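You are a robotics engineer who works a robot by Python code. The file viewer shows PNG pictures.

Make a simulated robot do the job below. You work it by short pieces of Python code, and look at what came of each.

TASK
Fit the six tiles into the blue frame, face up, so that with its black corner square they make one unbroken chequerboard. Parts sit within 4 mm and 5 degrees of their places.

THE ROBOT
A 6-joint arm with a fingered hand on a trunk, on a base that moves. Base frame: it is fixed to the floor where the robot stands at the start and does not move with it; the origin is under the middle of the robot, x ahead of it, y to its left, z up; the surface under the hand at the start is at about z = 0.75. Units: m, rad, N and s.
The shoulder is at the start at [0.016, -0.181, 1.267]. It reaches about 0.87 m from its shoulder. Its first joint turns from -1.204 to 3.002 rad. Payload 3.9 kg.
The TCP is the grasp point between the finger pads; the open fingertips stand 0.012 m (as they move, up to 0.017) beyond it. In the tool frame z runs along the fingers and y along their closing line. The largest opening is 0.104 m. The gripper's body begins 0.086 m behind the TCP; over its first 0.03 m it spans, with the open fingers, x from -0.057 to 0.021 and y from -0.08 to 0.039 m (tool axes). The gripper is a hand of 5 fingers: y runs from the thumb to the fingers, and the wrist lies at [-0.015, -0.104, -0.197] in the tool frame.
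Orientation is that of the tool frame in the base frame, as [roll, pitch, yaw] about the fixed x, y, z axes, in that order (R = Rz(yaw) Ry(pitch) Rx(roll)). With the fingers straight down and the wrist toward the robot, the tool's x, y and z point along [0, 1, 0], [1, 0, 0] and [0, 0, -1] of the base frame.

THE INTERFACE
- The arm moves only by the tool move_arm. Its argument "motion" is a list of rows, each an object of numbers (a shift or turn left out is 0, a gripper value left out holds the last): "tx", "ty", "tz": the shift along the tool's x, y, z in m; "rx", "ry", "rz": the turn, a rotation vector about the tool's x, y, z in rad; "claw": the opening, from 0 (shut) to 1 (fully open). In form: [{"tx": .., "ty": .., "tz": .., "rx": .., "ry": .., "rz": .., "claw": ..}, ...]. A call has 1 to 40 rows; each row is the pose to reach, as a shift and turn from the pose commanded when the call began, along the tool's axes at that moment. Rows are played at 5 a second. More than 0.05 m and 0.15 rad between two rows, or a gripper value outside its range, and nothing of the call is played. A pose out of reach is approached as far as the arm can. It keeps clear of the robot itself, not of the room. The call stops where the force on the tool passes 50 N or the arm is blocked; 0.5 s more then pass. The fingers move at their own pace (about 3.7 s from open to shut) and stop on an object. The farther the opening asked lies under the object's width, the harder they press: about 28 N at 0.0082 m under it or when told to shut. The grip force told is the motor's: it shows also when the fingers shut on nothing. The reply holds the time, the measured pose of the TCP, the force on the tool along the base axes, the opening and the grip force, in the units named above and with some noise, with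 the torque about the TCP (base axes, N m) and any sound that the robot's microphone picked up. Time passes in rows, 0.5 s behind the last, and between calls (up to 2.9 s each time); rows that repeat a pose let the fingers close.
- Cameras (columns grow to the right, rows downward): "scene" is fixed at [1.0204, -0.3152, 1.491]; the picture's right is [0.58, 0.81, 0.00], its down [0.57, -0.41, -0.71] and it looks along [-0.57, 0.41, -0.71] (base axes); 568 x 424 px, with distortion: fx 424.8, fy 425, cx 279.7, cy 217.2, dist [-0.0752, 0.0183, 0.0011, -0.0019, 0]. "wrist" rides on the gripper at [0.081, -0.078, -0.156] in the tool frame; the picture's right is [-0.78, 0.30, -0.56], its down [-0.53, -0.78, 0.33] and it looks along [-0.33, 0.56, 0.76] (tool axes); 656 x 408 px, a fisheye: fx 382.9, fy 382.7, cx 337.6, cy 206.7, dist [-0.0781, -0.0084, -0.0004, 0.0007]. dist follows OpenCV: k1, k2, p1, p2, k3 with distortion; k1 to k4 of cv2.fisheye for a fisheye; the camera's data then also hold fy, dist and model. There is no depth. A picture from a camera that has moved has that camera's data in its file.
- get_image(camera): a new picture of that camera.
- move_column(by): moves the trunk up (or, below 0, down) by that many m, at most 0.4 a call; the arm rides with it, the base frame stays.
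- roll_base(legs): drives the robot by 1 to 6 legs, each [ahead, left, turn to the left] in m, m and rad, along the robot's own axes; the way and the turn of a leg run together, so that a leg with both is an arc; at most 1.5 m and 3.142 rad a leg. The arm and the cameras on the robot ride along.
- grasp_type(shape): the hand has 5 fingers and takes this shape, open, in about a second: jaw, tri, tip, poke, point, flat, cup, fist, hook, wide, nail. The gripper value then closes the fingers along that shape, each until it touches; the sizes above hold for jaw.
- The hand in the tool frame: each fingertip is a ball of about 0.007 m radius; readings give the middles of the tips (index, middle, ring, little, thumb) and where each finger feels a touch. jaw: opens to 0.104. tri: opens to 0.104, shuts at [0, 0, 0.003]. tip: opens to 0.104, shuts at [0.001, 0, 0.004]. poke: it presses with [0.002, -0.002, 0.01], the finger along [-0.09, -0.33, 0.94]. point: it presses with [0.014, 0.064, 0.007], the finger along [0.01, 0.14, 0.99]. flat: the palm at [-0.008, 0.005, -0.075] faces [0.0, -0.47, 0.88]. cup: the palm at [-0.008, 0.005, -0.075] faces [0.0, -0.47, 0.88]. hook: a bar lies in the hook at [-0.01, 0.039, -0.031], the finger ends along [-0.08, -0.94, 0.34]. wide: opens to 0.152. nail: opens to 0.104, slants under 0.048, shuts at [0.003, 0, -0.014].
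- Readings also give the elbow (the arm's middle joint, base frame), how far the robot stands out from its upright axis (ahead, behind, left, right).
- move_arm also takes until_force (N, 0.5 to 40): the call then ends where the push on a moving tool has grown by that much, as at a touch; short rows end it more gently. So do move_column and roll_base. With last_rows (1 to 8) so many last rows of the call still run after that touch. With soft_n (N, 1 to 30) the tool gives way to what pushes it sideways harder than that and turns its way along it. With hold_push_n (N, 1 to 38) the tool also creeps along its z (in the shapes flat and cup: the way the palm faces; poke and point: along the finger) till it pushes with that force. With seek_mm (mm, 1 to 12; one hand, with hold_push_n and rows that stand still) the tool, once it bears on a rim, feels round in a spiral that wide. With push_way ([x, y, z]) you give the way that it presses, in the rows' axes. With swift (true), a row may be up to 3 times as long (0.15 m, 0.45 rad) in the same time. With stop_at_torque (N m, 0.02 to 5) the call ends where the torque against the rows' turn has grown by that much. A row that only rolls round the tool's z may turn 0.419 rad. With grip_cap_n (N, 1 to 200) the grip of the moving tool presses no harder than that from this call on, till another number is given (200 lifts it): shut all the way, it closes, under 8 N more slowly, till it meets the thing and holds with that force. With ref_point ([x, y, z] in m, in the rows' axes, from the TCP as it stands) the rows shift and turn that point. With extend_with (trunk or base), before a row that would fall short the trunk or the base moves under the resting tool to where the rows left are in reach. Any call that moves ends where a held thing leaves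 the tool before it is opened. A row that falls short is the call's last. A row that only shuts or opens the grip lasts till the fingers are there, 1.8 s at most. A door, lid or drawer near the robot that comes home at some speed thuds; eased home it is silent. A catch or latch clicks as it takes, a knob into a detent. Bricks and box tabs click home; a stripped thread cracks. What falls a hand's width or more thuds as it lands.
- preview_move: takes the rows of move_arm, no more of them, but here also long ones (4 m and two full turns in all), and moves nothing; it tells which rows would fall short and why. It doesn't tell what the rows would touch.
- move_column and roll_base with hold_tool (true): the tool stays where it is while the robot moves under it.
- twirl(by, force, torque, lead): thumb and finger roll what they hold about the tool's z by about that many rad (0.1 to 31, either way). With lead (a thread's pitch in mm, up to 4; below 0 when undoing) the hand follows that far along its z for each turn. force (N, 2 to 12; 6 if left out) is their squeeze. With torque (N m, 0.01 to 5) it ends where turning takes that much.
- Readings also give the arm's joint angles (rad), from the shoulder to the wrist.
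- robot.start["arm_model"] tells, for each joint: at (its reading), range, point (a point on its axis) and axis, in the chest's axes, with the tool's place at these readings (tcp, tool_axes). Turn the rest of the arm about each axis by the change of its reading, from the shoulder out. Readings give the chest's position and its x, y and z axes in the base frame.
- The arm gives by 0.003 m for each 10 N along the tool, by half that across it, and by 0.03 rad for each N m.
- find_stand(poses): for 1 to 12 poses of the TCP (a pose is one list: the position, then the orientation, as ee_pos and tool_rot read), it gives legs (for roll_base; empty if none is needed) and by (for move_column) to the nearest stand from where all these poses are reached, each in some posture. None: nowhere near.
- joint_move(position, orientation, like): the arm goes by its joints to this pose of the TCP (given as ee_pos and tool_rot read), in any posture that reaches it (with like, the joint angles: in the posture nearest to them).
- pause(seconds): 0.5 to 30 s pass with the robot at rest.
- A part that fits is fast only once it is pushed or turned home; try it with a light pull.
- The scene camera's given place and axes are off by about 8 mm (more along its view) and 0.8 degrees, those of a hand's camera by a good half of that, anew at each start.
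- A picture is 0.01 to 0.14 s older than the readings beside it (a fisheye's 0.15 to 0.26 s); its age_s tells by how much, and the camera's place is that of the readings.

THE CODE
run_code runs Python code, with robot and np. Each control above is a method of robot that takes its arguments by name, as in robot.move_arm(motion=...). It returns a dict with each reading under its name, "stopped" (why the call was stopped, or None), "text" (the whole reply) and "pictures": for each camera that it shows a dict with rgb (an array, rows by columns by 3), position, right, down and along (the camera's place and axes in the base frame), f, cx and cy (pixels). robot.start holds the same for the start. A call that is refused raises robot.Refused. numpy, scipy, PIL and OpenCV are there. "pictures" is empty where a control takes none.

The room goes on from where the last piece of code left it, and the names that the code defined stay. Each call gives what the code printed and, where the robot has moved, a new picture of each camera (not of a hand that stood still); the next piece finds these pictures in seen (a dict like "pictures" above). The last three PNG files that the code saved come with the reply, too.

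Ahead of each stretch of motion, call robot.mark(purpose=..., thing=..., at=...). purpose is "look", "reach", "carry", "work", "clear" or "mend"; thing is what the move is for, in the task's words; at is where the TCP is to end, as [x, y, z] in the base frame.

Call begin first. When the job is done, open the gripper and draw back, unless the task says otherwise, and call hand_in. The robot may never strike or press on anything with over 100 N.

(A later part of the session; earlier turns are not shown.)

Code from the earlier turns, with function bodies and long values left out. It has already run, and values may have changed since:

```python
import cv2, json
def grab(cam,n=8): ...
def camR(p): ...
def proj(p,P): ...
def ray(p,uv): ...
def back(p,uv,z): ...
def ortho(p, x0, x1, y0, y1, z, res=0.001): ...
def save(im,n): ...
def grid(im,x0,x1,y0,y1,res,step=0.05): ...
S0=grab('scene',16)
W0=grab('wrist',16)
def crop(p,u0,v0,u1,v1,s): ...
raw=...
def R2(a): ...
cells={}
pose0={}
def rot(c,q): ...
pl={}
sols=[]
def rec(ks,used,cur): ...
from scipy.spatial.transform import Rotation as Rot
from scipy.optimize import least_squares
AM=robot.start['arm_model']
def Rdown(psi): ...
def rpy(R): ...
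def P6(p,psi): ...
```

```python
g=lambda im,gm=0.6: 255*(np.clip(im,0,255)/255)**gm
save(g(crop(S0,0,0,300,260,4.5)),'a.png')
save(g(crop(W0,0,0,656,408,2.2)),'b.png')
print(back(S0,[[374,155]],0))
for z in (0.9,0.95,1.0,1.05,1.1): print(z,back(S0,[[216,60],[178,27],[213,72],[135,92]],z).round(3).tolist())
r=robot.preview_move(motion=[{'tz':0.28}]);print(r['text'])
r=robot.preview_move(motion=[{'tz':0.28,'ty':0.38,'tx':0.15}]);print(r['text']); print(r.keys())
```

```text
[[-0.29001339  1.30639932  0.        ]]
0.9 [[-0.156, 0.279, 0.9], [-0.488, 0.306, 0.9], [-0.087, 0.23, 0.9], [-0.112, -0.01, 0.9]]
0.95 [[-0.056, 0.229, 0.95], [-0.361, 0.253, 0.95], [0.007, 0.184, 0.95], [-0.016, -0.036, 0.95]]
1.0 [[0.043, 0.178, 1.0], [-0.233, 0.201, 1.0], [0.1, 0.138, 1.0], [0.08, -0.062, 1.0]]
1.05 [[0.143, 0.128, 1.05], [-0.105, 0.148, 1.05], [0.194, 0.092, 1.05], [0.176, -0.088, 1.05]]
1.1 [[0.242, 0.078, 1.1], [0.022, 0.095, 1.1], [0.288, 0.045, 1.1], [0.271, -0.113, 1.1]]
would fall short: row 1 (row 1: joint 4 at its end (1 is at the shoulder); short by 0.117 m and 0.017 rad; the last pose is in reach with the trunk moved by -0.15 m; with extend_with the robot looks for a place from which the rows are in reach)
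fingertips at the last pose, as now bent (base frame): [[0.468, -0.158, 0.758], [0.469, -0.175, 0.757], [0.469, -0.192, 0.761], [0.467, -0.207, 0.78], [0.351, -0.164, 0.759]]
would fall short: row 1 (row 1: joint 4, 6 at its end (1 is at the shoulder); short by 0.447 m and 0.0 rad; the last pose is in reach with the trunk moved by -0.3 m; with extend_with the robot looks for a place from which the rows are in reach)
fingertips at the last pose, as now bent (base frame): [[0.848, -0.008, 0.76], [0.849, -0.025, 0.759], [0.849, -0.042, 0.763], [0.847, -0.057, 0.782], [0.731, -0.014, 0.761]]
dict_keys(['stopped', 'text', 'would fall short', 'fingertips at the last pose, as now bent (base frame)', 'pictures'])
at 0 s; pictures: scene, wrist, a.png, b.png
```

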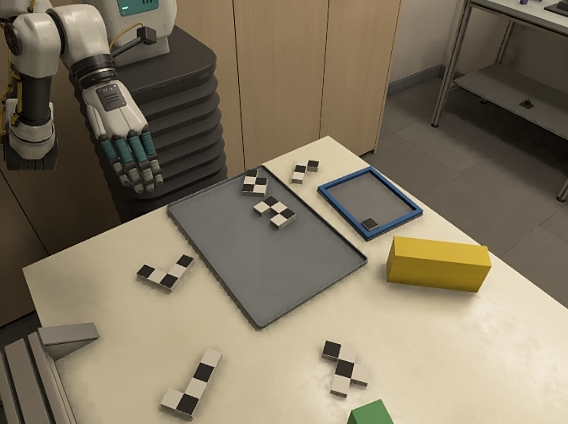

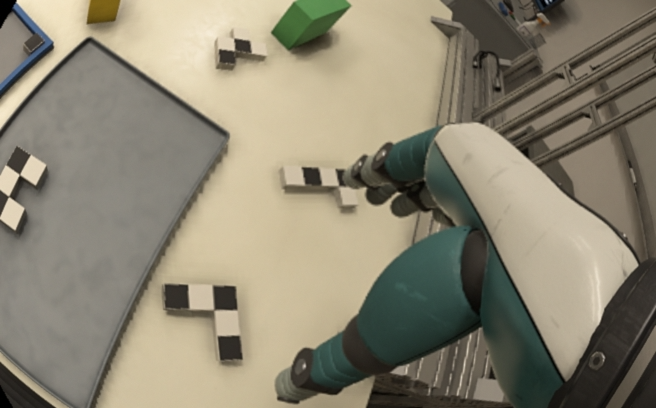

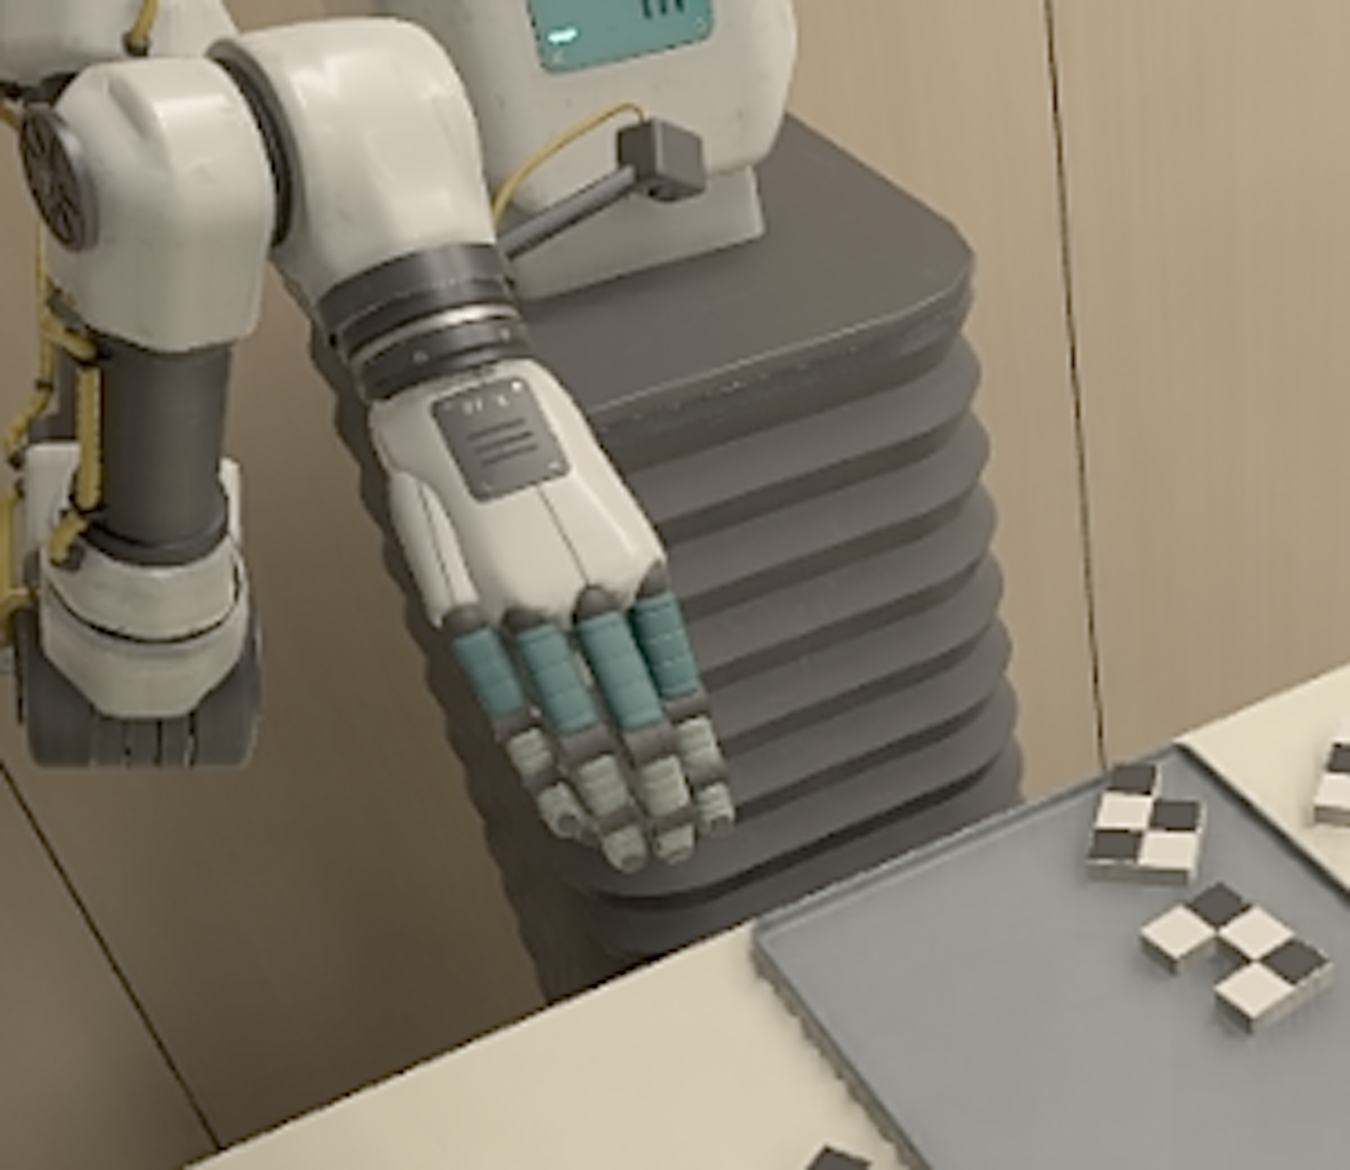

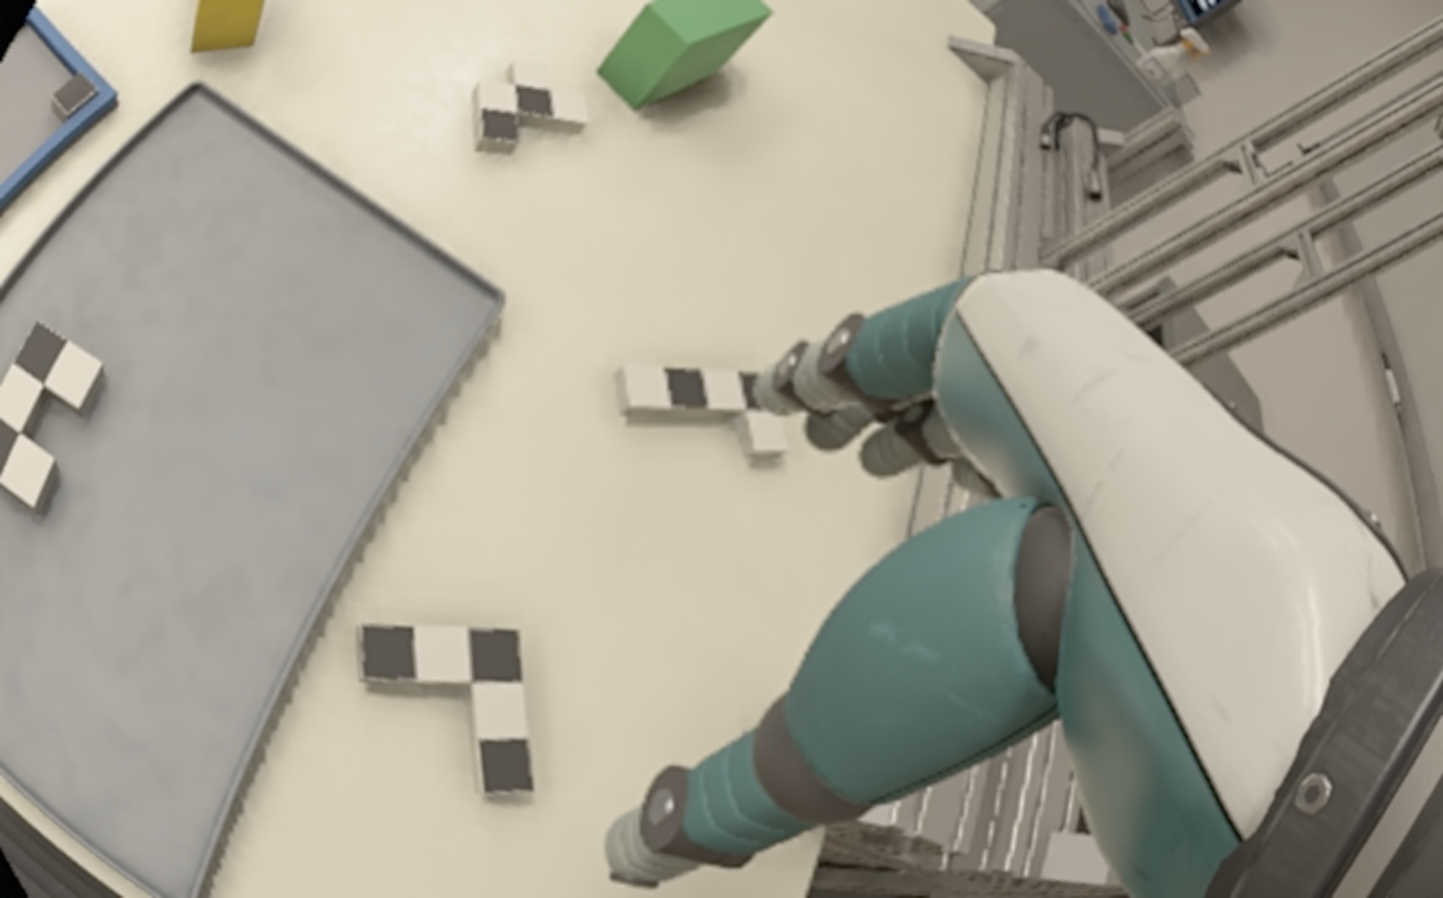

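```python
import re,time
q0=np.array(AM['at']);QR=np.array(AM['range']);PT=np.array(AM['point']);AX=np.array(AM['axis'])
AX=AX/np.maximum(np.linalg.norm(AX,axis=1),1e-9)[:,None]
T0=np.array(AM['tcp']);RT0=np.array(AM['tool_axes']).T
def rod(a,t):
    K=np.array([[0,-a[2],a[1]],[a[2],0,-a[0]],[-a[1],a[0],0]]);return np.eye(3)+np.sin(t)*K+(1-np.cos(t))*K@K
def fk(q):
    R=np.eye(3);t=np.zeros(3);pts=[];axs=[]
    for i in range(7):
        pts.append(R@PT[i]+t);axs.append(R@AX[i])
        if i==2: continue
        Ri=rod(AX[i],q[i]-q0[i]); t=t+R@(PT[i]-Ri@PT[i]); R=R@Ri
    return R@T0+t,R@RT0,np.array(pts),np.array(axs)
p,R,pts,axs=fk(np.zeros(7));print(p.round(3),R.round(3),pts.round(4),axs.round(3),sep='\n')
cur=robot.start
def prev(p,R):
    Rc=Rot.from_euler('xyz',cur['tool_rot']).as_matrix()
    t=Rc.T@(np.array(p)-cur['ee_pos']);rv=Rot.from_matrix(Rc.T@R).as_rotvec()
    return robot.preview_move(motion=[dict(zip(('tx','ty','tz','rx','ry','rz'),map(float,np.r_[t,rv])))])['text'].split('\n')[0]
t=time.time()
for z in (0.76,0.6,0.45):
  for x in np.arange(0.5,0.92,0.04):
    print(z,round(x,2),prev([x,-0.166,z],Rdown(0))[60:230])
print(time.time()-t)
```

```text
[ 0.005 -0.227 -0.853]
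[[ 0.     0.799 -0.601]
 [ 1.    -0.002 -0.002]
 [-0.002 -0.601 -0.799]]
[[ 0.0391 -0.1085  0.0013]
 [ 0.0391 -0.1782  0.0015]
 [ 0.0392 -0.1784 -0.0978]
 [ 0.0692 -0.179  -0.3294]
 [ 0.0395 -0.1793 -0.4264]
 [ 0.0397 -0.2415 -0.6323]
 [ 0.0397 -0.2417 -0.6872]]
[[-0.    -1.     0.002]
 [-1.     0.    -0.001]
 [ 0.     0.     0.   ]
 [-0.    -1.     0.002]
 [ 0.001 -0.002 -1.   ]
 [-0.    -1.     0.002]
 [ 0.001 -0.002 -1.   ]]
0.76 0.5 at the shoulder); short by 0.16 m and 0.017 rad; the last pose is in reach with the trunk moved by 0.05 m; with extend_with the robot looks for a place from which the row
0.76 0.54 at the shoulder); short by 0.178 m and 0.017 rad; another posture of the arm reaches the last pose; with extend_with the robot looks for a place from which the rows are i
0.76 0.58 at the shoulder); short by 0.211 m and 0.017 rad; another posture of the arm reaches the last pose; with extend_with the robot looks for a place from which the rows are i
0.76 0.62 at the shoulder); short by 0.241 m and 0.0 rad; another posture of the arm reaches the last pose; with extend_with the robot looks for a place from which the rows are in 
0.76 0.66 at the shoulder); short by 0.27 m and 0.0 rad; another posture of the arm reaches the last pose; with extend_with the robot looks for a place from which the rows are in r
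0.76 0.7 at the shoulder); short by 0.303 m and 0.0 rad; the last pose is in reach with the trunk moved by -0.1 m; with extend_with the robot looks for a place from which the rows
0.76 0.74 at the shoulder); short by 0.336 m and 0.0 rad; the last pose is in reach with the trunk moved by -0.2 m; with extend_with the robot looks for a place from which the rows
0.76 0.78 at the shoulder); short by 0.361 m and 0.017 rad; the last pose is in reach with the trunk moved by -0.25 m; with extend_with the robot looks for a place from which the r
0.76 0.82 at the shoulder); short by 0.398 m and 0.017 rad; the last pose is in reach with the trunk moved by -0.35 m; with extend_with the robot looks for a place from which the r
0.76 0.86 at the shoulder); short by 0.435 m and 0.017 rad; the last pose is in reach with the trunk moved by -0.35 m; with extend_with the robot looks for a place from which the r
0.76 0.9 at the shoulder); short by 0.471 m and 0.0 rad; no clear posture reaches the last pose from here; it does with the base 0.1 m ahead and 0.0 to the left and the trunk move
0.6 0.5 at the shoulder); short by 0.312 m and 0.0 rad; another posture of the arm reaches the last pose; with extend_with the robot looks for a place from which the rows are in 
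0.6 0.54 at the shoulder); short by 0.322 m and 0.017 rad; another posture of the arm reaches the last pose; with extend_with the robot looks for a place from which the rows are i
0.6 0.58 at the shoulder); short by 0.343 m and 0.017 rad; the last pose is in reach with the trunk moved by -0.1 m; with extend_with the robot looks for a place from which the ro
0.6 0.62 at the shoulder); short by 0.366 m and 0.017 rad; the last pose is in reach with the trunk moved by -0.15 m; with extend_with the robot looks for a place from which the r
0.6 0.66 at the shoulder); short by 0.38 m and 0.017 rad; the last pose is in reach with the trunk moved by -0.15 m; with extend_with the robot looks for a place from which the ro
0.6 0.7 at the shoulder); short by 0.408 m and 0.017 rad; the last pose is in reach with the trunk moved by -0.2 m; with extend_with the robot looks for a place from which the ro
0.6 0.74 at the shoulder); short by 0.436 m and 0.017 rad; the last pose is in reach with the trunk moved by -0.25 m; with extend_with the robot looks for a place from which the r
0.6 0.78 at the shoulder); short by 0.468 m and 0.0 rad; the last pose is in reach with the trunk moved by -0.3 m; with extend_with the robot looks for a place from which the rows
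0.6 0.82 at the shoulder); short by 0.498 m and 0.0 rad; the last pose is in reach with the trunk moved by -0.35 m; with extend_with the robot looks for a place from which the row
0.6 0.86 at the shoulder); short by 0.522 m and 0.017 rad; the last pose is in reach with the trunk moved by -0.35 m; with extend_with the robot looks for a place from which the r
0.6 0.9 at the shoulder); short by 0.554 m and 0.017 rad; no clear posture reaches the last pose from here; it does with the base 0.1 m ahead and 0.0 to the left and the trunk mo
0.45 0.5 at the shoulder); short by 0.448 m and 0.017 rad; the last pose is in reach with the trunk moved by -0.1 m; with extend_with the robot looks for a place from which the ro
0.45 0.54 at the shoulder); short by 0.465 m and 0.017 rad; the last pose is in reach with the trunk moved by -0.15 m; with extend_with the robot looks for a place from which the r
0.45 0.58 at the shoulder); short by 0.473 m and 0.017 rad; the last pose is in reach with the trunk moved by -0.2 m; with extend_with the robot looks for a place from which the ro
0.45 0.62 at the shoulder); short by 0.495 m and 0.017 rad; the last pose is in reach with the trunk moved by -0.25 m; with extend_with the robot looks for a place from which the r
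0.45 0.66 at the shoulder); short by 0.506 m and 0.017 rad; the last pose is in reach with the trunk moved by -0.25 m; with extend_with the robot looks for a place from which the r
0.45 0.7 at the shoulder); short by 0.529 m and 0.017 rad; the last pose is in reach with the trunk moved by -0.3 m; with extend_with the robot looks for a place from which the ro
0.45 0.74 at the shoulder); short by 0.556 m and 0.017 rad; the last pose is in reach with the trunk moved by -0.3 m; with extend_with the robot looks for a place from which the ro
0.45 0.78 at the shoulder); short by 0.585 m and 0.0 rad; the last pose is in reach with the trunk moved by -0.35 m; with extend_with the robot looks for a place from which the row
0.45 0.82 at the shoulder); short by 0.6 m and 0.017 rad; the last pose is in reach with the trunk moved by -0.35 m; with extend_with the robot looks for a place from which the row
0.45 0.86 at the shoulder); short by 0.632 m and 0.017 rad; no clear posture reaches the last pose from here; it does with the base 0.2 m ahead and 0.0 to the left and the trunk mo
0.45 0.9 at the shoulder); short by 0.66 m and 0.0 rad; no clear posture reaches the last pose from here; it does with the base 0.2 m ahead and 0.0 to the left and the trunk moved
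10.156982183456421
at 0 s; pictures: scene, wrist
```

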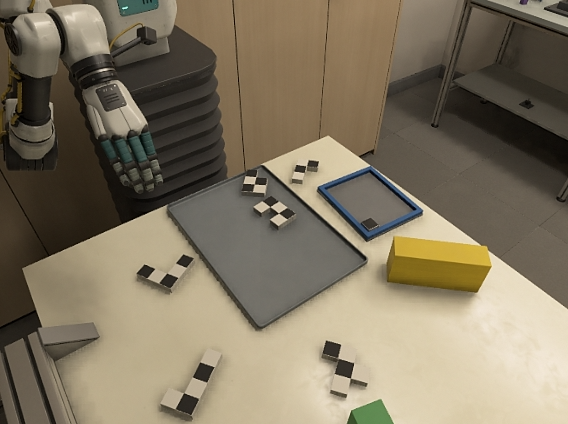

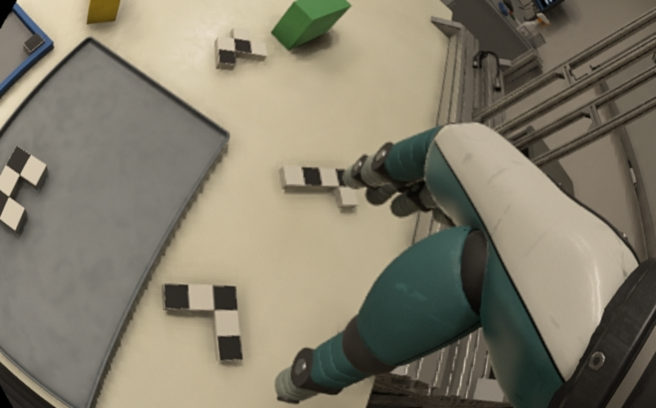

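```python
def lvl(p,R):
    s=prev(p,R)
    if 'no clear posture' in s: return -1
    m=re.search(r'trunk moved by (-?[\d.]+)',s)
    return float(m.group(1)) if m else 0.
bd={}
for L in (0,-0.05,-0.1,-0.15,-0.2,-0.25,-0.3,-0.35):
    out=[]
    for z in (0.3+L,0.5+L,0.7+L,0.9+L,1.0+L):
        if z-L<0.45: continue
        lo,hi=0.25,1.0
        for it in range(8):
            m=(lo+hi)/2
            if lvl([m,-0.166,z],Rdown(0))>=L-1e-6: lo=m
            else: hi=m
        out.append((lo-0.104,z+0.197))
    out=np.array(out);bd[L]=out
    f=least_squares(lambda c:np.hypot(out[:,0]-c[0],out[:,1]-c[1])-0.638,[0,1.2+L])
    print(L,out.round(3).tolist(),f.x.round(3),f.fun.round(3))
```

```text
0 [[0.146, 0.697], [0.539, 0.897], [0.632, 1.097], [0.653, 1.197]] [0.036 1.317] [-0.008  0.017 -0.002 -0.01 ]
-0.05 [[0.146, 0.647], [0.146, 0.847], [0.618, 1.047], [0.662, 1.147]] [0.067 1.378] [ 0.098 -0.101  0.005  0.   ]
-0.1 [[0.146, 0.597], [0.515, 0.797], [0.615, 0.997], [0.632, 1.097]] [0.015 1.214] [-0.007  0.014  0.    -0.009]
-0.15 [[0.146, 0.547], [0.53, 0.747], [0.629, 0.947], [0.647, 1.047]] [0.03  1.167] [-0.008  0.014  0.    -0.01 ]
-0.2 [[0.257, 0.497], [0.553, 0.697], [0.647, 0.897], [0.665, 0.997]] [0.039 1.091] [-0.005  0.01  -0.    -0.006]
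-0.25 [[0.328, 0.447], [0.58, 0.647], [0.67, 0.847], [0.685, 0.947]] [0.055 1.02 ] [-0.003  0.006  0.001 -0.004]
-0.3 [[0.436, 0.397], [0.609, 0.597], [0.694, 0.797], [0.708, 0.897]] [0.068 0.923] [ 0.004 -0.007  0.     0.003]
-0.35 [[0.322, 0.347], [0.685, 0.547], [0.761, 0.747], [0.77, 0.847]] [0.157 0.95 ] [-0.013  0.026 -0.001 -0.017]
at 0 s; pictures: scene, wrist
```

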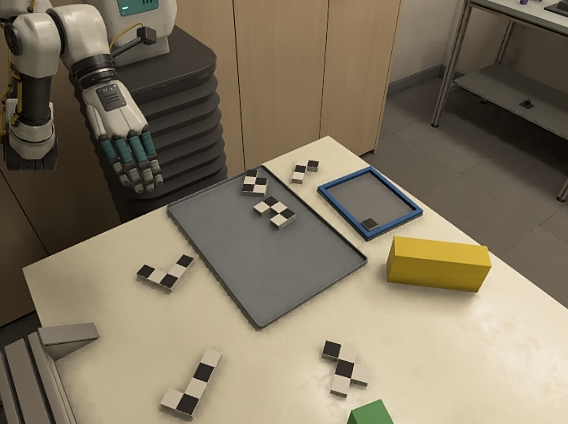

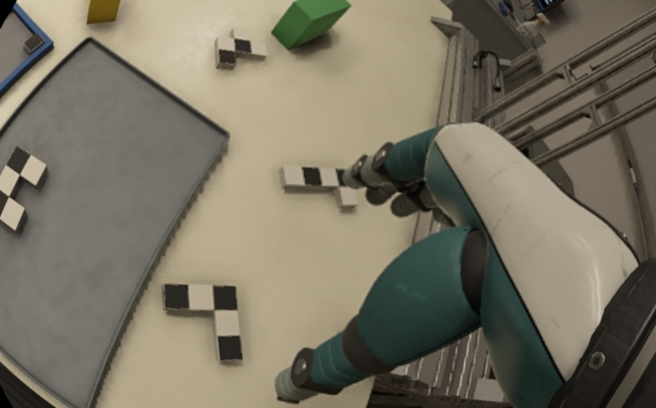

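```python
save(g(crop(S0,310,50,480,190,8)),'a.png')
for uv in ([352,160],[373,152],[374,155],[388,100],[441,78]): print(uv,back(S0,[uv],0).round(3),back(S0,[uv],0.08).round(3))
```

```text
[352, 160] [[-0.329  1.167 -0.   ]] [[-0.257  1.088  0.08 ]]
[373, 152] [[-0.315  1.323  0.   ]] [[-0.243  1.235  0.08 ]]
[374, 155] [[-0.29   1.306  0.   ]] [[-0.22   1.219  0.08 ]]
[388, 100] [[-0.693  1.846  0.   ]] [[-0.601  1.73   0.08 ]]
[441, 78] [[-0.697  2.434  0.   ]] [[-0.605  2.287  0.08 ]]
at 0 s; pictures: a.png
```

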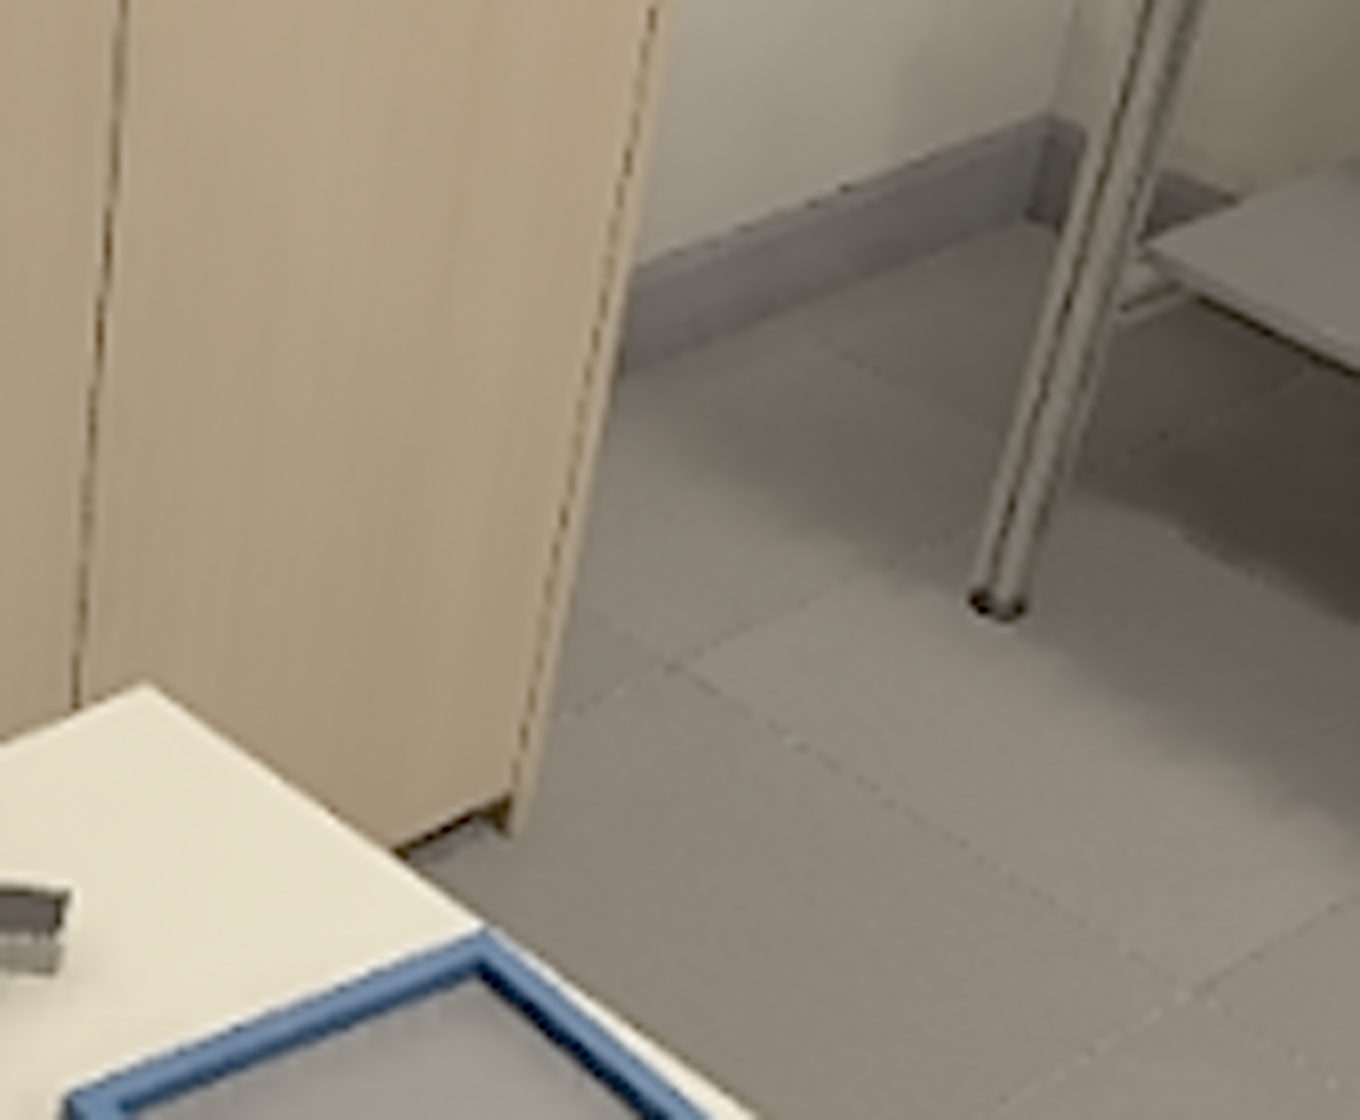

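```python
px=lambda *a:np.array(a,float).reshape(-1,2)/4.5-0.39
for z in (0.98,1.0,1.02,1.04):
    print(z,'front',back(S0,px(600,412,920,305),z).round(3)[:,:2].tolist(),'left',back(S0,px(790,115,950,225),z).round(3)[:,:2].tolist(),'corner',back(S0,px(973,262,960,287),z).round(3)[:,:2].tolist(),'waist',back(S0,px(765,235,530,305),z).round(3)[:,:2].tolist())
for uv in ((310,340),(405,620),(490,890),(976,370),(996,530),(1022,780),(570,880)):
    D=ray(S0,px(*uv))[0]; n=np.array([-D[1],D[0]]);n/=np.linalg.norm(n)
    print(uv,n.round(3),(n@S0['position'][:2]).round(3))
print(back(S0,[[23,268],[165,207],[328,136]],0.75))
```

```text
0.98 front [[0.034, -0.054], [0.025, 0.15]] left [[-0.304, 0.221], [-0.066, 0.221]] corner [[-0.009, 0.205], [0.017, 0.181]] waist [[-0.124, 0.118], [-0.119, -0.039]]
1.0 front [[0.073, -0.064], [0.064, 0.132]] left [[-0.253, 0.2], [-0.024, 0.2]] corner [[0.031, 0.185], [0.057, 0.162]] waist [[-0.079, 0.101], [-0.075, -0.049]]
1.02 front [[0.112, -0.074], [0.103, 0.114]] left [[-0.201, 0.179], [0.019, 0.179]] corner [[0.072, 0.164], [0.096, 0.142]] waist [[-0.035, 0.085], [-0.03, -0.06]]
1.04 front [[0.15, -0.085], [0.142, 0.096]] left [[-0.149, 0.158], [0.061, 0.158]] corner [[0.112, 0.144], [0.135, 0.123]] waist [[0.01, 0.068], [0.014, -0.071]]
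(310, 340) [-0.13  -0.991] 0.18
(405, 620) [-0.128 -0.992] 0.182
(490, 890) [-0.12  -0.993] 0.191
(976, 370) [-0.447 -0.895] -0.174
(996, 530) [-0.448 -0.894] -0.176
(1022, 780) [-0.447 -0.894] -0.175
(570, 880) [-0.167 -0.986] 0.14
[[ 0.21146369 -0.44631445  0.75      ]
 [ 0.21754379 -0.09774713  0.75      ]
 [ 0.21716116  0.44387945  0.75      ]]
at 0 s; pictures: none, as the robot has not moved
```

```python
JI=[0,1,3,4,5,6]
def rv(R):
    w=np.array([R[2,1]-R[1,2],R[0,2]-R[2,0],R[1,0]-R[0,1]])/2;s=np.linalg.norm(w);c=(np.trace(R)-1)/2
    return w*(np.arctan2(s,c)/s) if s>1e-9 else w
def ik(p,R,ch,q,n=25):
    cp,cR=ch;pt=cR.T@(p-cp);Rt=cR.T@R;q=np.array(q,float)
    for it in range(n):
        t,Rr,pts,axs=fk(q);e=np.r_[pt-t,0.2*rv(Rt@Rr.T)]
        if np.linalg.norm(e)<2e-4: return q,True
        J=np.r_[np.cross(axs[JI],t-pts[JI]).T,0.2*axs[JI].T]
        d=np.linalg.solve(J.T@J+1e-4*np.eye(6),J.T@e);d*=min(1,0.5/np.abs(d).max());q[JI]+=d
    return q,False
def Rz(a): return rod([0,0,1],a)
def chest(bx,by,h,L):
    sx=np.interp(-L,[-0.1,0.1,0.15,0.2,0.25,0.3],[0,0,0.015,0.034,0.052,0.073])
    pit=0.022+sx/0.22
    return np.array([bx,by,0])+Rz(h)@np.array([-0.0246+sx,-0.0025,1.267+L]),Rz(h)@rod([0,1,0],pit)
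def body(q,ch):
    cp,cR=ch;t,R,pts,axs=fk(q);w5=pts[4]+axs[4]*0.206
    S=[(pts[1]+(pts[3]-pts[1])*s,0.05) for s in(0.5,0.75)]+[(pts[3],0.062)]+[(pts[4]+(w5-pts[4])*s,0.05) for s in(0,0.5,1)]+[(pts[5],0.055),(pts[6],0.05),(t+R@[-0.015,-0.04,-0.11],0.05),(t+R@[-0.015,0,-0.04],0.05),(t+R@[0.081,-0.078,-0.165],0.025)]
    return np.array([cp+cR@s[0] for s in S]),np.array([s[1] for s in S])
def dbox(P,lo,hi): return np.linalg.norm(np.maximum(np.maximum(np.array(lo)-P,P-np.array(hi)),0),axis=1)
def clear(q,ch):
    cp,cR=ch;P,r=body(q,ch)
    tb=(dbox(P,[0.215,-0.45,0.7],[1.3,0.445,0.765])-r)[:8].min()
    Pc=(P-cp)@cR
    sf=min((dbox(Pc,[-0.1,-0.115,-0.23],[0.1,0.115,0.3])-r).min(),(dbox(Pc,[-0.17,-0.115,-1],[0.13,0.115,-0.27])-0.043-r).min())
    jm=np.minimum(q-QR[:,0],QR[:,1]-q)[JI].min()
    return tb,sf,jm
def wrapq(q):
    q=q.copy()
    for i in(4,5,6): q[i]=(q[i]+np.pi)%(2*np.pi)-np.pi
    return q
def ikall(p,psi,ch,sg=-1):
    R=Rdown(np.radians(psi));cp,cR=ch
    w=cR.T@(np.array(p)+R@[-0.015,-0.132,-0.177]-cp)-PT[1]
    d=min(np.linalg.norm(w),0.63);q4=np.pi-np.arccos((0.332**2+0.308**2-d*d)/(2*0.332*0.308))+0.19
    best=None
    for q2 in (0.0,0.9):
        q=np.array([np.arctan2(w[0],-w[2])-q4/2,q2,0,q4,0,0,0])
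        t,Rr,pts,axs=fk(q)
        a5,a6=axs[4],axs[5];Bm=np.c_[np.cross(a6,a5),a6,a5]
        e=Rot.from_matrix(Bm.T@(cR.T@R@Rr.T)@Bm).as_euler('ZYZ')
        if sg<0: e=np.array([e[0]+np.pi,-e[1],e[2]+np.pi])
        q[4:]=e;q,ok=ik(np.array(p),R,ch,wrapq(q),15);q=wrapq(q)
        if ok and q[5]*sg>0 and q[3]>0.3:
            c=clear(q,ch);sc=min(c[0]*3,c[1]*6,c[2])
            if best is None or sc>best[0]: best=(sc,q,c)
            if sc>0.05:break
    return best
spots={'F':[0.80,-0.01,0.77],'L':[0.67,-0.25,0.77],'V':[0.43,-0.18,0.77],'U':[0.39,0.12,0.775],'P':[0.28,0.13,0.775],'J':[0.3,0.27,0.77],'fr':[0.5,0.33,0.78]}
PS=np.arange(-135,226,15)
def rmap(st,names=spots):
    ch=chest(st[0],st[1],np.radians(st[2]),st[3]);out=[]
    for k in names:
        ok=[int(ps) for ps in PS if (b:=ikall(spots[k],ps,ch)) and b[0]>0.05]
        out.append('%s:%s'%(k,('%d..%d%s'%(ok[0],ok[-1],'' if len(ok)==(ok[-1]-ok[0])//15+1 else '*%d'%len(ok))) if ok else '-'))
    print(st,' '.join('%-15s'%o for o in out))
t=time.time()
for by in (0,0.15):
  for h in (0,30,50,70,90):
    for L in (0.05,-0.1,-0.2): rmap((0,by,h,L))
print(time.time()-t)
```

```text
(0, 0, 0, 0.05) F:-             L:-             V:105..165      U:-             P:-             J:-             fr:-           
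(0, 0, 0, -0.1) F:-             L:-60..45       V:60..75        U:-             P:-             J:-             fr:-           
(0, 0, 0, -0.2) F:-             L:-90..75*8     V:-             U:-             P:-             J:-             fr:-           
(0, 0, 30, 0.05) F:-             L:-75..45       V:-30..150      U:-             P:-             J:-             fr:75..75      
(0, 0, 30, -0.1) F:-             L:-105..75      V:-60..150*7    U:-             P:-             J:-             fr:105..120    
(0, 0, 30, -0.2) F:-45..60       L:-45..90*5     V:-             U:-             P:-             J:-             fr:120..150    
(0, 0, 50, 0.05) F:-             L:-90..60       V:-90..210*16   U:75..165       P:-             J:-             fr:90..120     
(0, 0, 50, -0.1) F:-45..60       L:-105..105*5   V:-             U:75..150       P:-             J:-             fr:-60..150*7  
(0, 0, 50, -0.2) F:-75..75       L:120..120      V:-             U:135..150      P:-             J:-             fr:-           
(0, 0, 70, 0.05) F:-30..30       L:-105..15*7    V:-120..-60*3   U:45..195       P:105..180      J:120..165      fr:-60..150*12 
(0, 0, 70, -0.1) F:-75..75*6     L:210..210      V:-             U:180..195      P:165..180      J:120..150      fr:-30..150*11 
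(0, 0, 70, -0.2) F:-75..90*2     L:-             V:-             U:-135..225*2   P:-             J:-             fr:75..150     
(0, 0, 90, 0.05) F:-45..15       L:-105..30*2    V:-             U:-135..225*17  P:-135..225*11  J:75..210       fr:-90..195    
(0, 0, 90, -0.1) F:-90..-90      L:-             V:-             U:-             P:-             J:60..210*5     fr:0..195*6    
(0, 0, 90, -0.2) F:-             L:-             V:-             U:-             P:-             J:-135..225*2   fr:195..195    
(0, 0.15, 0, 0.05) F:-             L:-             V:-135..225*14  U:-             P:-             J:-             fr:-           
(0, 0.15, 0, -0.1) F:-             L:-45..0        V:-30..90       U:-             P:-             J:-             fr:-           
(0, 0.15, 0, -0.2) F:-             L:-90..45       V:-15..90*6     U:-             P:-             J:-             fr:-           
(0, 0.15, 30, 0.05) F:-             L:-60..0        V:-120..180*20  U:60..135       P:-             J:-             fr:105..120    
(0, 0.15, 30, -0.1) F:-30..15       L:-105..45      V:165..195      U:45..120       P:-             J:-             fr:105..120    
(0, 0.15, 30, -0.2) F:-60..45       L:-135..225*5   V:-             U:120..135      P:-             J:-             fr:-           
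(0, 0.15, 50, 0.05) F:-             L:-75..15       V:-90..210*9    U:15..180       P:90..165       J:-             fr:-105..165*11
(0, 0.15, 50, -0.1) F:-60..45       L:-120..-105    V:-             U:165..180      P:-             J:120..135      fr:60..135     
(0, 0.15, 50, -0.2) F:-90..60*6     L:-             V:-             U:210..210      P:-             J:-             fr:-           
(0, 0.15, 70, 0.05) F:-30..0        L:-90..-30      V:-             U:-135..225*14  P:150..210      J:105..195      fr:-60..195    
(0, 0.15, 70, -0.1) F:-75..-75      L:-             V:-             U:-             P:-             J:165..195      fr:-15..180*8  
(0, 0.15, 70, -0.2) F:-105..-105    L:-             V:-             U:-             P:-             J:-             fr:180..180    
(0, 0.15, 90, 0.05) F:-30..-15      L:-60..-45      V:-             U:-105..-30*5   P:-135..225*5   J:-135..225*12  fr:-135..225*18
(0, 0.15, 90, -0.1) F:-             L:-             V:-             U:-             P:-             J:-             fr:-           
(0, 0.15, 90, -0.2) F:-             L:-             V:-             U:-             P:-             J:-             fr:-           
21.961654663085938
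at 0 s; pictures: none, as the robot has not moved
```

```python
tz_,Rz_,pz_,az_=fk(np.zeros(7))
W6t=Rz_.T@(pz_[5]-tz_);A7t=Rz_.T@az_[6];A6t=Rz_.T@az_[5];SH=pz_[1]
E1=np.array([0.030,-0.3309]);E2=np.array([-0.0297,-0.303]);OFF=0.0618
Q7=np.linspace(-np.pi,np.pi,181)
def ikset(p,R,ch):
    cp,cR=ch;Rt=cR.T@R;w6=cR.T@(np.array(p)-cp)+Rt@W6t-SH;a7=Rt@A7t;u=Rt@A6t;v=np.cross(a7,u)
    def ev(q7,br):
        a6=np.outer(np.cos(q7),u)-np.outer(np.sin(q7),v);w=w6-OFF*a6
        l1,l2=np.hypot(*E1),np.hypot(*E2)
        with np.errstate(invalid='ignore'):
            q4=np.arccos(((w*w).sum(1)-l1*l1-l2*l2)/(2*l1*l2))+np.arctan2(E1[0],-E1[1])-np.arctan2(E2[0],-E2[1])
            X=E1[0]+E2[0]*np.cos(q4)-E2[1]*np.sin(q4);Z=E1[1]+E2[0]*np.sin(q4)+E2[1]*np.cos(q4)
            q2=np.arcsin(w[:,1]/Z)
        if br:q2=np.pi-q2
        q1=np.arctan2(w[:,0],-w[:,2])-np.arctan2(X,-Z*np.cos(q2))
        def tr(x,y,z):
            y,z=y*np.cos(q2)+z*np.sin(q2),-y*np.sin(q2)+z*np.cos(q2)
            return np.c_[x*np.cos(q1)-z*np.sin(q1),y,x*np.sin(q1)+z*np.cos(q1)]
        a5=tr(np.sin(q4),0*q4,-np.cos(q4));b=tr(0*q4,0*q4-1,0*q4)
        q5=np.arctan2((np.cross(b,a6)*a5).sum(1),(b*a6).sum(1));q6=np.arctan2((np.cross(a5,a7)*a6).sum(1),a5@a7)
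        return (a5*a6).sum(1),np.c_[q1,q2,0*q1,q4,q5,q6,q7]
    out=[]
    for br in(0,1):
        f,_=ev(Q7,br);i=np.where(f[:-1]*f[1:]<0)[0]
        if len(i): out+=list(ev(Q7[i]+(Q7[1]-Q7[0])*f[i]/(f[i]-f[i+1]),br)[1])
    return [q for q in out if np.all(q>=QR[:,0]-0.05) and np.all(q<=QR[:,1]+0.05)]
ch0=(np.array(cur['chest position']),np.array(cur['chest axes']).T)
print(np.round(ikset(cur['ee_pos'],Rdown(0),ch0),3))
def sing(q):
    t,Rr,pts,axs=fk(q);J=np.r_[np.cross(axs[JI],pts[5]-pts[JI]).T,0.2*axs[JI].T];return np.linalg.svd(J,compute_uv=False)[-1]
def score(q,ch):
    c=clear(q,ch);return min(c[0]*3,c[1]*6,c[2],(sing(q)-0.015)*5)
def ikall(p,psi,ch,sg=-1):
    s=[(score(q,ch),q) for q in ikset(p,Rdown(np.radians(psi)),ch) if q[5]*sg>0 and q[1]<1.57]
    return max(s,key=lambda x:x[0]) if s else None
PS=np.arange(-135,225,15)
def rmap(st,names=spots,sg=-1):
    ch=chest(st[0],st[1],np.radians(st[2]),st[3])
    print('%.2f %3d %5.2f'%st[1:],' '.join(k+':'+''.join(('o' if ps%90==0 else '#') if (b:=ikall(spots[k],ps,ch,sg)) and b[0]>0.05 else ('|' if ps%90==0 else '.') for ps in PS) for k in names))
print('marks at -90 0 90 180')
for by in (0,0.15):
  for h in (0,30,50,70,90):
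    for L in (0.07,0,-0.1): rmap((0,by,h,L))
```

```text
[[ 0.42   0.412  0.     2.313 -2.702  2.004 -2.841]
 [ 0.42  -0.408  0.     2.313 -0.44  -2.004 -0.302]]
marks at -90 0 90 180
0.00   0  0.07 F:...|.....|.....|.....|.. L:...|.....|.....|.....|.. V:...|.....|.....|####.|.# U:...|.....|.....|.....|.. P:...|.....|.....|.....|.. J:...|.....|.....|.....|.. fr:...|.....|.....|.....|..
0.00   0  0.00 F:...|.....|.....|.....|.. L:...|....#o.....|.....|.. V:...|.....|....#o#....|.. U:...|.....|.....|.....|.. P:...|.....|.....|.....|.. J:...|.....|.....|.....|.. fr:...|.....|.....|.....|..
0.00   0 -0.10 F:...|.....|.....|.....|.. L:...|.####o##...|.....|.. V:...|.....|...##|.....|.. U:...|.....|.....|.....|.. P:...|.....|.....|.....|.. J:...|.....|.....|.....|.. fr:...|.....|.....|.....|..
0.00  30  0.07 F:...|.....|.....|.....|.. L:...|.####o##...|.....|.. V:...|...##o#####o####.|.. U:...|.....|.....|.....|.. P:...|.....|.....|.....|.. J:...|.....|.....|.....|.. fr:...|.....|.....|.....|..
0.00  30  0.00 F:...|.....|.....|.....|.. L:...o#####o####.|.....|.. V:...|..###o#####o####.|.. U:...|.....|.....|.....|.. P:...|.....|.....|.....|.. J:...|.....|.....|.....|.. fr:...|.....|.....o.....|..
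0.00  30 -0.10 F:...|.....|.....|.....|.. L:..#o#####o#####|.....|.. V:...|.####|.....|.###.|.. U:...|.....|.....|.....|.. P:...|.....|.....|.....|.. J:...|.....|.....|.....|.. fr:...|.....|.....o##...|..
0.00  50  0.07 F:...|.....|.....|.....|.. L:...o#####o###..|.....|.. V:..#o#####o#....o#####o## U:...|.....|.....o#####|.. P:...|.....|.....|.....|.. J:...|.....|.....|.....|.. fr:...|....#|.....o#....|..
0.00  50  0.00 F:...|....#o#....|.....|.. L:..#o#####o..###|.....|.. V:#..|#####|.....|....#o## U:...|.....|....#o####.|.. P:...|.....|.....|.....|.. J:...|.....|.....|.....|.. fr:...|...#.|.....o##...|..
0.00  50 -0.10 F:...|..###o###..|.....|.. L:..#o.....|.....o.....|.. V:...|.....|.....|.....|.. U:...|.....|....#o####.|.. P:...|.....|.....|.....|.. J:...|.....|.....|.....|.. fr:...|.##..|.....o####.|..
0.00  70  0.07 F:...|.....|.....|.....|.. L:..#o#####|.....|.....|.. V:##.|###..|.....|.....o## U:...|.....|..###o#####o#. P:...|.....|.....|#####o#. J:...|.....|.....|.####|.. fr:...|..##.|..###o###..|..
0.00  70  0.00 F:...|..###o###..|.....|.. L:.##|.....|.....|.....|.. V:...|.....|.....|.....|.. U:...|.....|.####o#####o#. P:...|.....|.....|#####o.. J:...|.....|.....|.####|.. fr:...|####.|.####o#####|..
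0.00  70 -0.10 F:...|####.|.....|.....|.. L:...|.....|.....|.....|.. V:...|.....|.....|.....|.. U:...|.....|.....|.....o#. P:...|.....|.....|....#o.. J:...|.....|.....|.###.|.. fr:...|...#.|#####o####.|..
0.00  90  0.07 F:...|....#o.....|.....|.. L:..#o#....|#....|.....|.. V:...|.....|.....|.....|.. U:###|..###o####.|...##o## P:#..|.....|.....o#####o## J:...|.....|....#o#####o## fr:...o#####o#####o#####|..
0.00  90  0.00 F:...|.###.|.....|.....|.. L:.#.|.....|.....|.....|.. V:...|.....|.....|.....|.. U:###|...##o##...|.....|.. P:#..|.....|.....|.....|## J:...|.....|....#o#####o## fr:...|..###o#####o#####o#.
0.00  90 -0.10 F:...|.....|.....|.....|.. L:...|.....|.....|.....|.. V:...|.....|.....|.....|.. U:...|.....|.....|.....|.. P:...|.....|.....|.....|.. J:...|.....|...#.|.....o## fr:...|.....o#....|....#o#.
0.15   0  0.07 F:...|.....|.....|.....|.. L:...|.....|.....|.....|.. V:#..|....#o#####o#....|.# U:...|.....|.....|.....|.. P:...|.....|.....|.....|.. J:...|.....|.....|.....|.. fr:...|.....|.....|.....|..
0.15   0  0.00 F:...|.....|.....|.....|.. L:...|.....|.....|.....|.. V:#..|...##o#####o#....|.. U:...|.....|.....|.....|.. P:...|.....|.....|.....|.. J:...|.....|.....|.....|.. fr:...|.....|.....|.....|..
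0.15   0 -0.10 F:...|.....|.....|.....|.. L:...|..###o.....|.....|.. V:...|...##o#####o.....|.. U:...|.....|.....|.....|.. P:...|.....|.....|.....|.. J:...|.....|.....|.....|.. fr:...|.....|.....|.....|..
0.15  30  0.07 F:...|.....|.....|.....|.. L:...|...##|.....|.....|.. V:###o#####o...##o#####o.. U:...|.....|...##o####.|.. P:...|.....|.....|.....|.. J:...|.....|.....|.....|.. fr:...|.....|.....|##...|..
0.15  30  0.00 F:...|.....|.....|.....|.. L:...|#####o#....|.....|.. V:..#o####.|.....o#####|.. U:...|.....|...##o###..|.. P:...|.....|.....|##...|.. J:...|.....|.....|.....|.. fr:...|.....|.....|.##..|..
0.15  30 -0.10 F:...|...##o#....|.....|.. L:..#o#####o###..|.....|.. V:...|.....|.....|.....o#. U:...|.....|..###o##...|.. P:...|.....|.....|.....|.. J:...|.....|.....|.....|.. fr:...|.....|.....|##...|..
0.15  50  0.07 F:...|.....|.....|.....|.. L:...|.####|.....|.....|.. V:..#o###..|.....|#####o## U:...|.....|.####o#####o.. P:...|.....|.....o#####o.. J:...|.....|.....|.....|.. fr:...o#....|...##o####.|..
0.15  50  0.00 F:...|...##o#....|.....|.. L:...o####.|#....|.....|.. V:...|.....|.....|.....|.. U:...|.....|#####o#####o.. P:...|.....|.....o#####|.. J:...|.....|.....|.....|.. fr:...|.....|...##o#####|..
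0.15  50 -0.10 F:...|.####o###..|.....|.. L:.#.|.....|.....|.....|.. V:...|.....|.....|.....|.. U:...|.....|.....|....#o.. P:...|.....|.....|.....|.. J:...|.....|.....|.##..|.. fr:...|.....|...##o###..|..
0.15  70  0.07 F:...|.....|.....|.....|.. L:...|###..|.....|.....|.. V:...|.....|.....|..##.|.. U:#..|#####o###..|..###o## P:...|.....|....#|.####o## J:...|.....|.....o#####o#. fr:...|#####o#####o#####o#.
0.15  70  0.00 F:...|..###o.....|.....|.. L:..#o.....|.....|.....|.. V:...|.....|.....|.....|.. U:##.|..###o.....|.....|.# P:...|.....|.....|.....o## J:...|.....|.....o#####o.. fr:...|..###o#####o#####o..
0.15  70 -0.10 F:...|#....|.....|.....|.. L:...|.....|.....|.....|.. V:...|.....|.....|.....|.. U:...|.....|.....|.....|.. P:...|.....|.....|.....|.. J:...|.....|.....|.....o#. fr:...|....#o##...|..###o..
0.15  90  0.07 F:...|.....|.....|.....|.. L:...|.....|.....|.....|.. V:...|.....|.....|.....|.. U:###o.####|.....|.....|.. P:###|.....|.....|.....|.# J:#..|.....|....#o#####o## fr:##.|#####o####.|.####o##
0.15  90  0.00 F:...|.##..|.....|.....|.. L:...|.....|.....|.....|.. V:...|.....|.....|.....|.. U:...|.....|.....|.....|.. P:.##|.....|.....|.....|.. J:#..|.....|.....|.....|## fr:###|..###o#....|.....o##
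0.15  90 -0.10 F:...|.....|.....|.....|.. L:...|.....|.....|.....|.. V:...|.....|.....|.....|.. U:...|.....|.....|.....|.. P:...|.....|.....|.....|.. J:...|.....|.....|.....|.. fr:...|.....|.....|.....|..
at 0 s; pictures: none, as the robot has not moved
```

```python
W0=grab('wrist',40)
save(crop(W0,150,272,260,375,11),'a.png')
B=(0.37,0.64,0.2,0.47)
save(grid(ortho(S0,*B,0.762,0.00025),*B,0.00025,0.03),'b.png')
save(g(crop(W0,0,0,75,100,11),0.8),'c.png')
print(W0['position'],W0['along'],robot.start['pictures']['wrist']['position'])
for i in range(3):
    p=robot.get_image(camera='wrist')['pictures']['wrist'];print(p['position'],p['right'],p['along'])
```

```text
[ 0.3302 -0.0836  1.1954] [ 0.5582 -0.332  -0.7604] [ 0.3302 -0.0836  1.1954]
[ 0.3302 -0.0836  1.1954] [ 0.2947 -0.7775  0.5557] [ 0.5582 -0.332  -0.7604]
[ 0.3302 -0.0836  1.1954] [ 0.2947 -0.7775  0.5557] [ 0.5582 -0.332  -0.7604]
[ 0.3302 -0.0836  1.1954] [ 0.2947 -0.7775  0.5557] [ 0.5582 -0.332  -0.7604]
at 0 s; pictures: a.png, b.png, c.png
```

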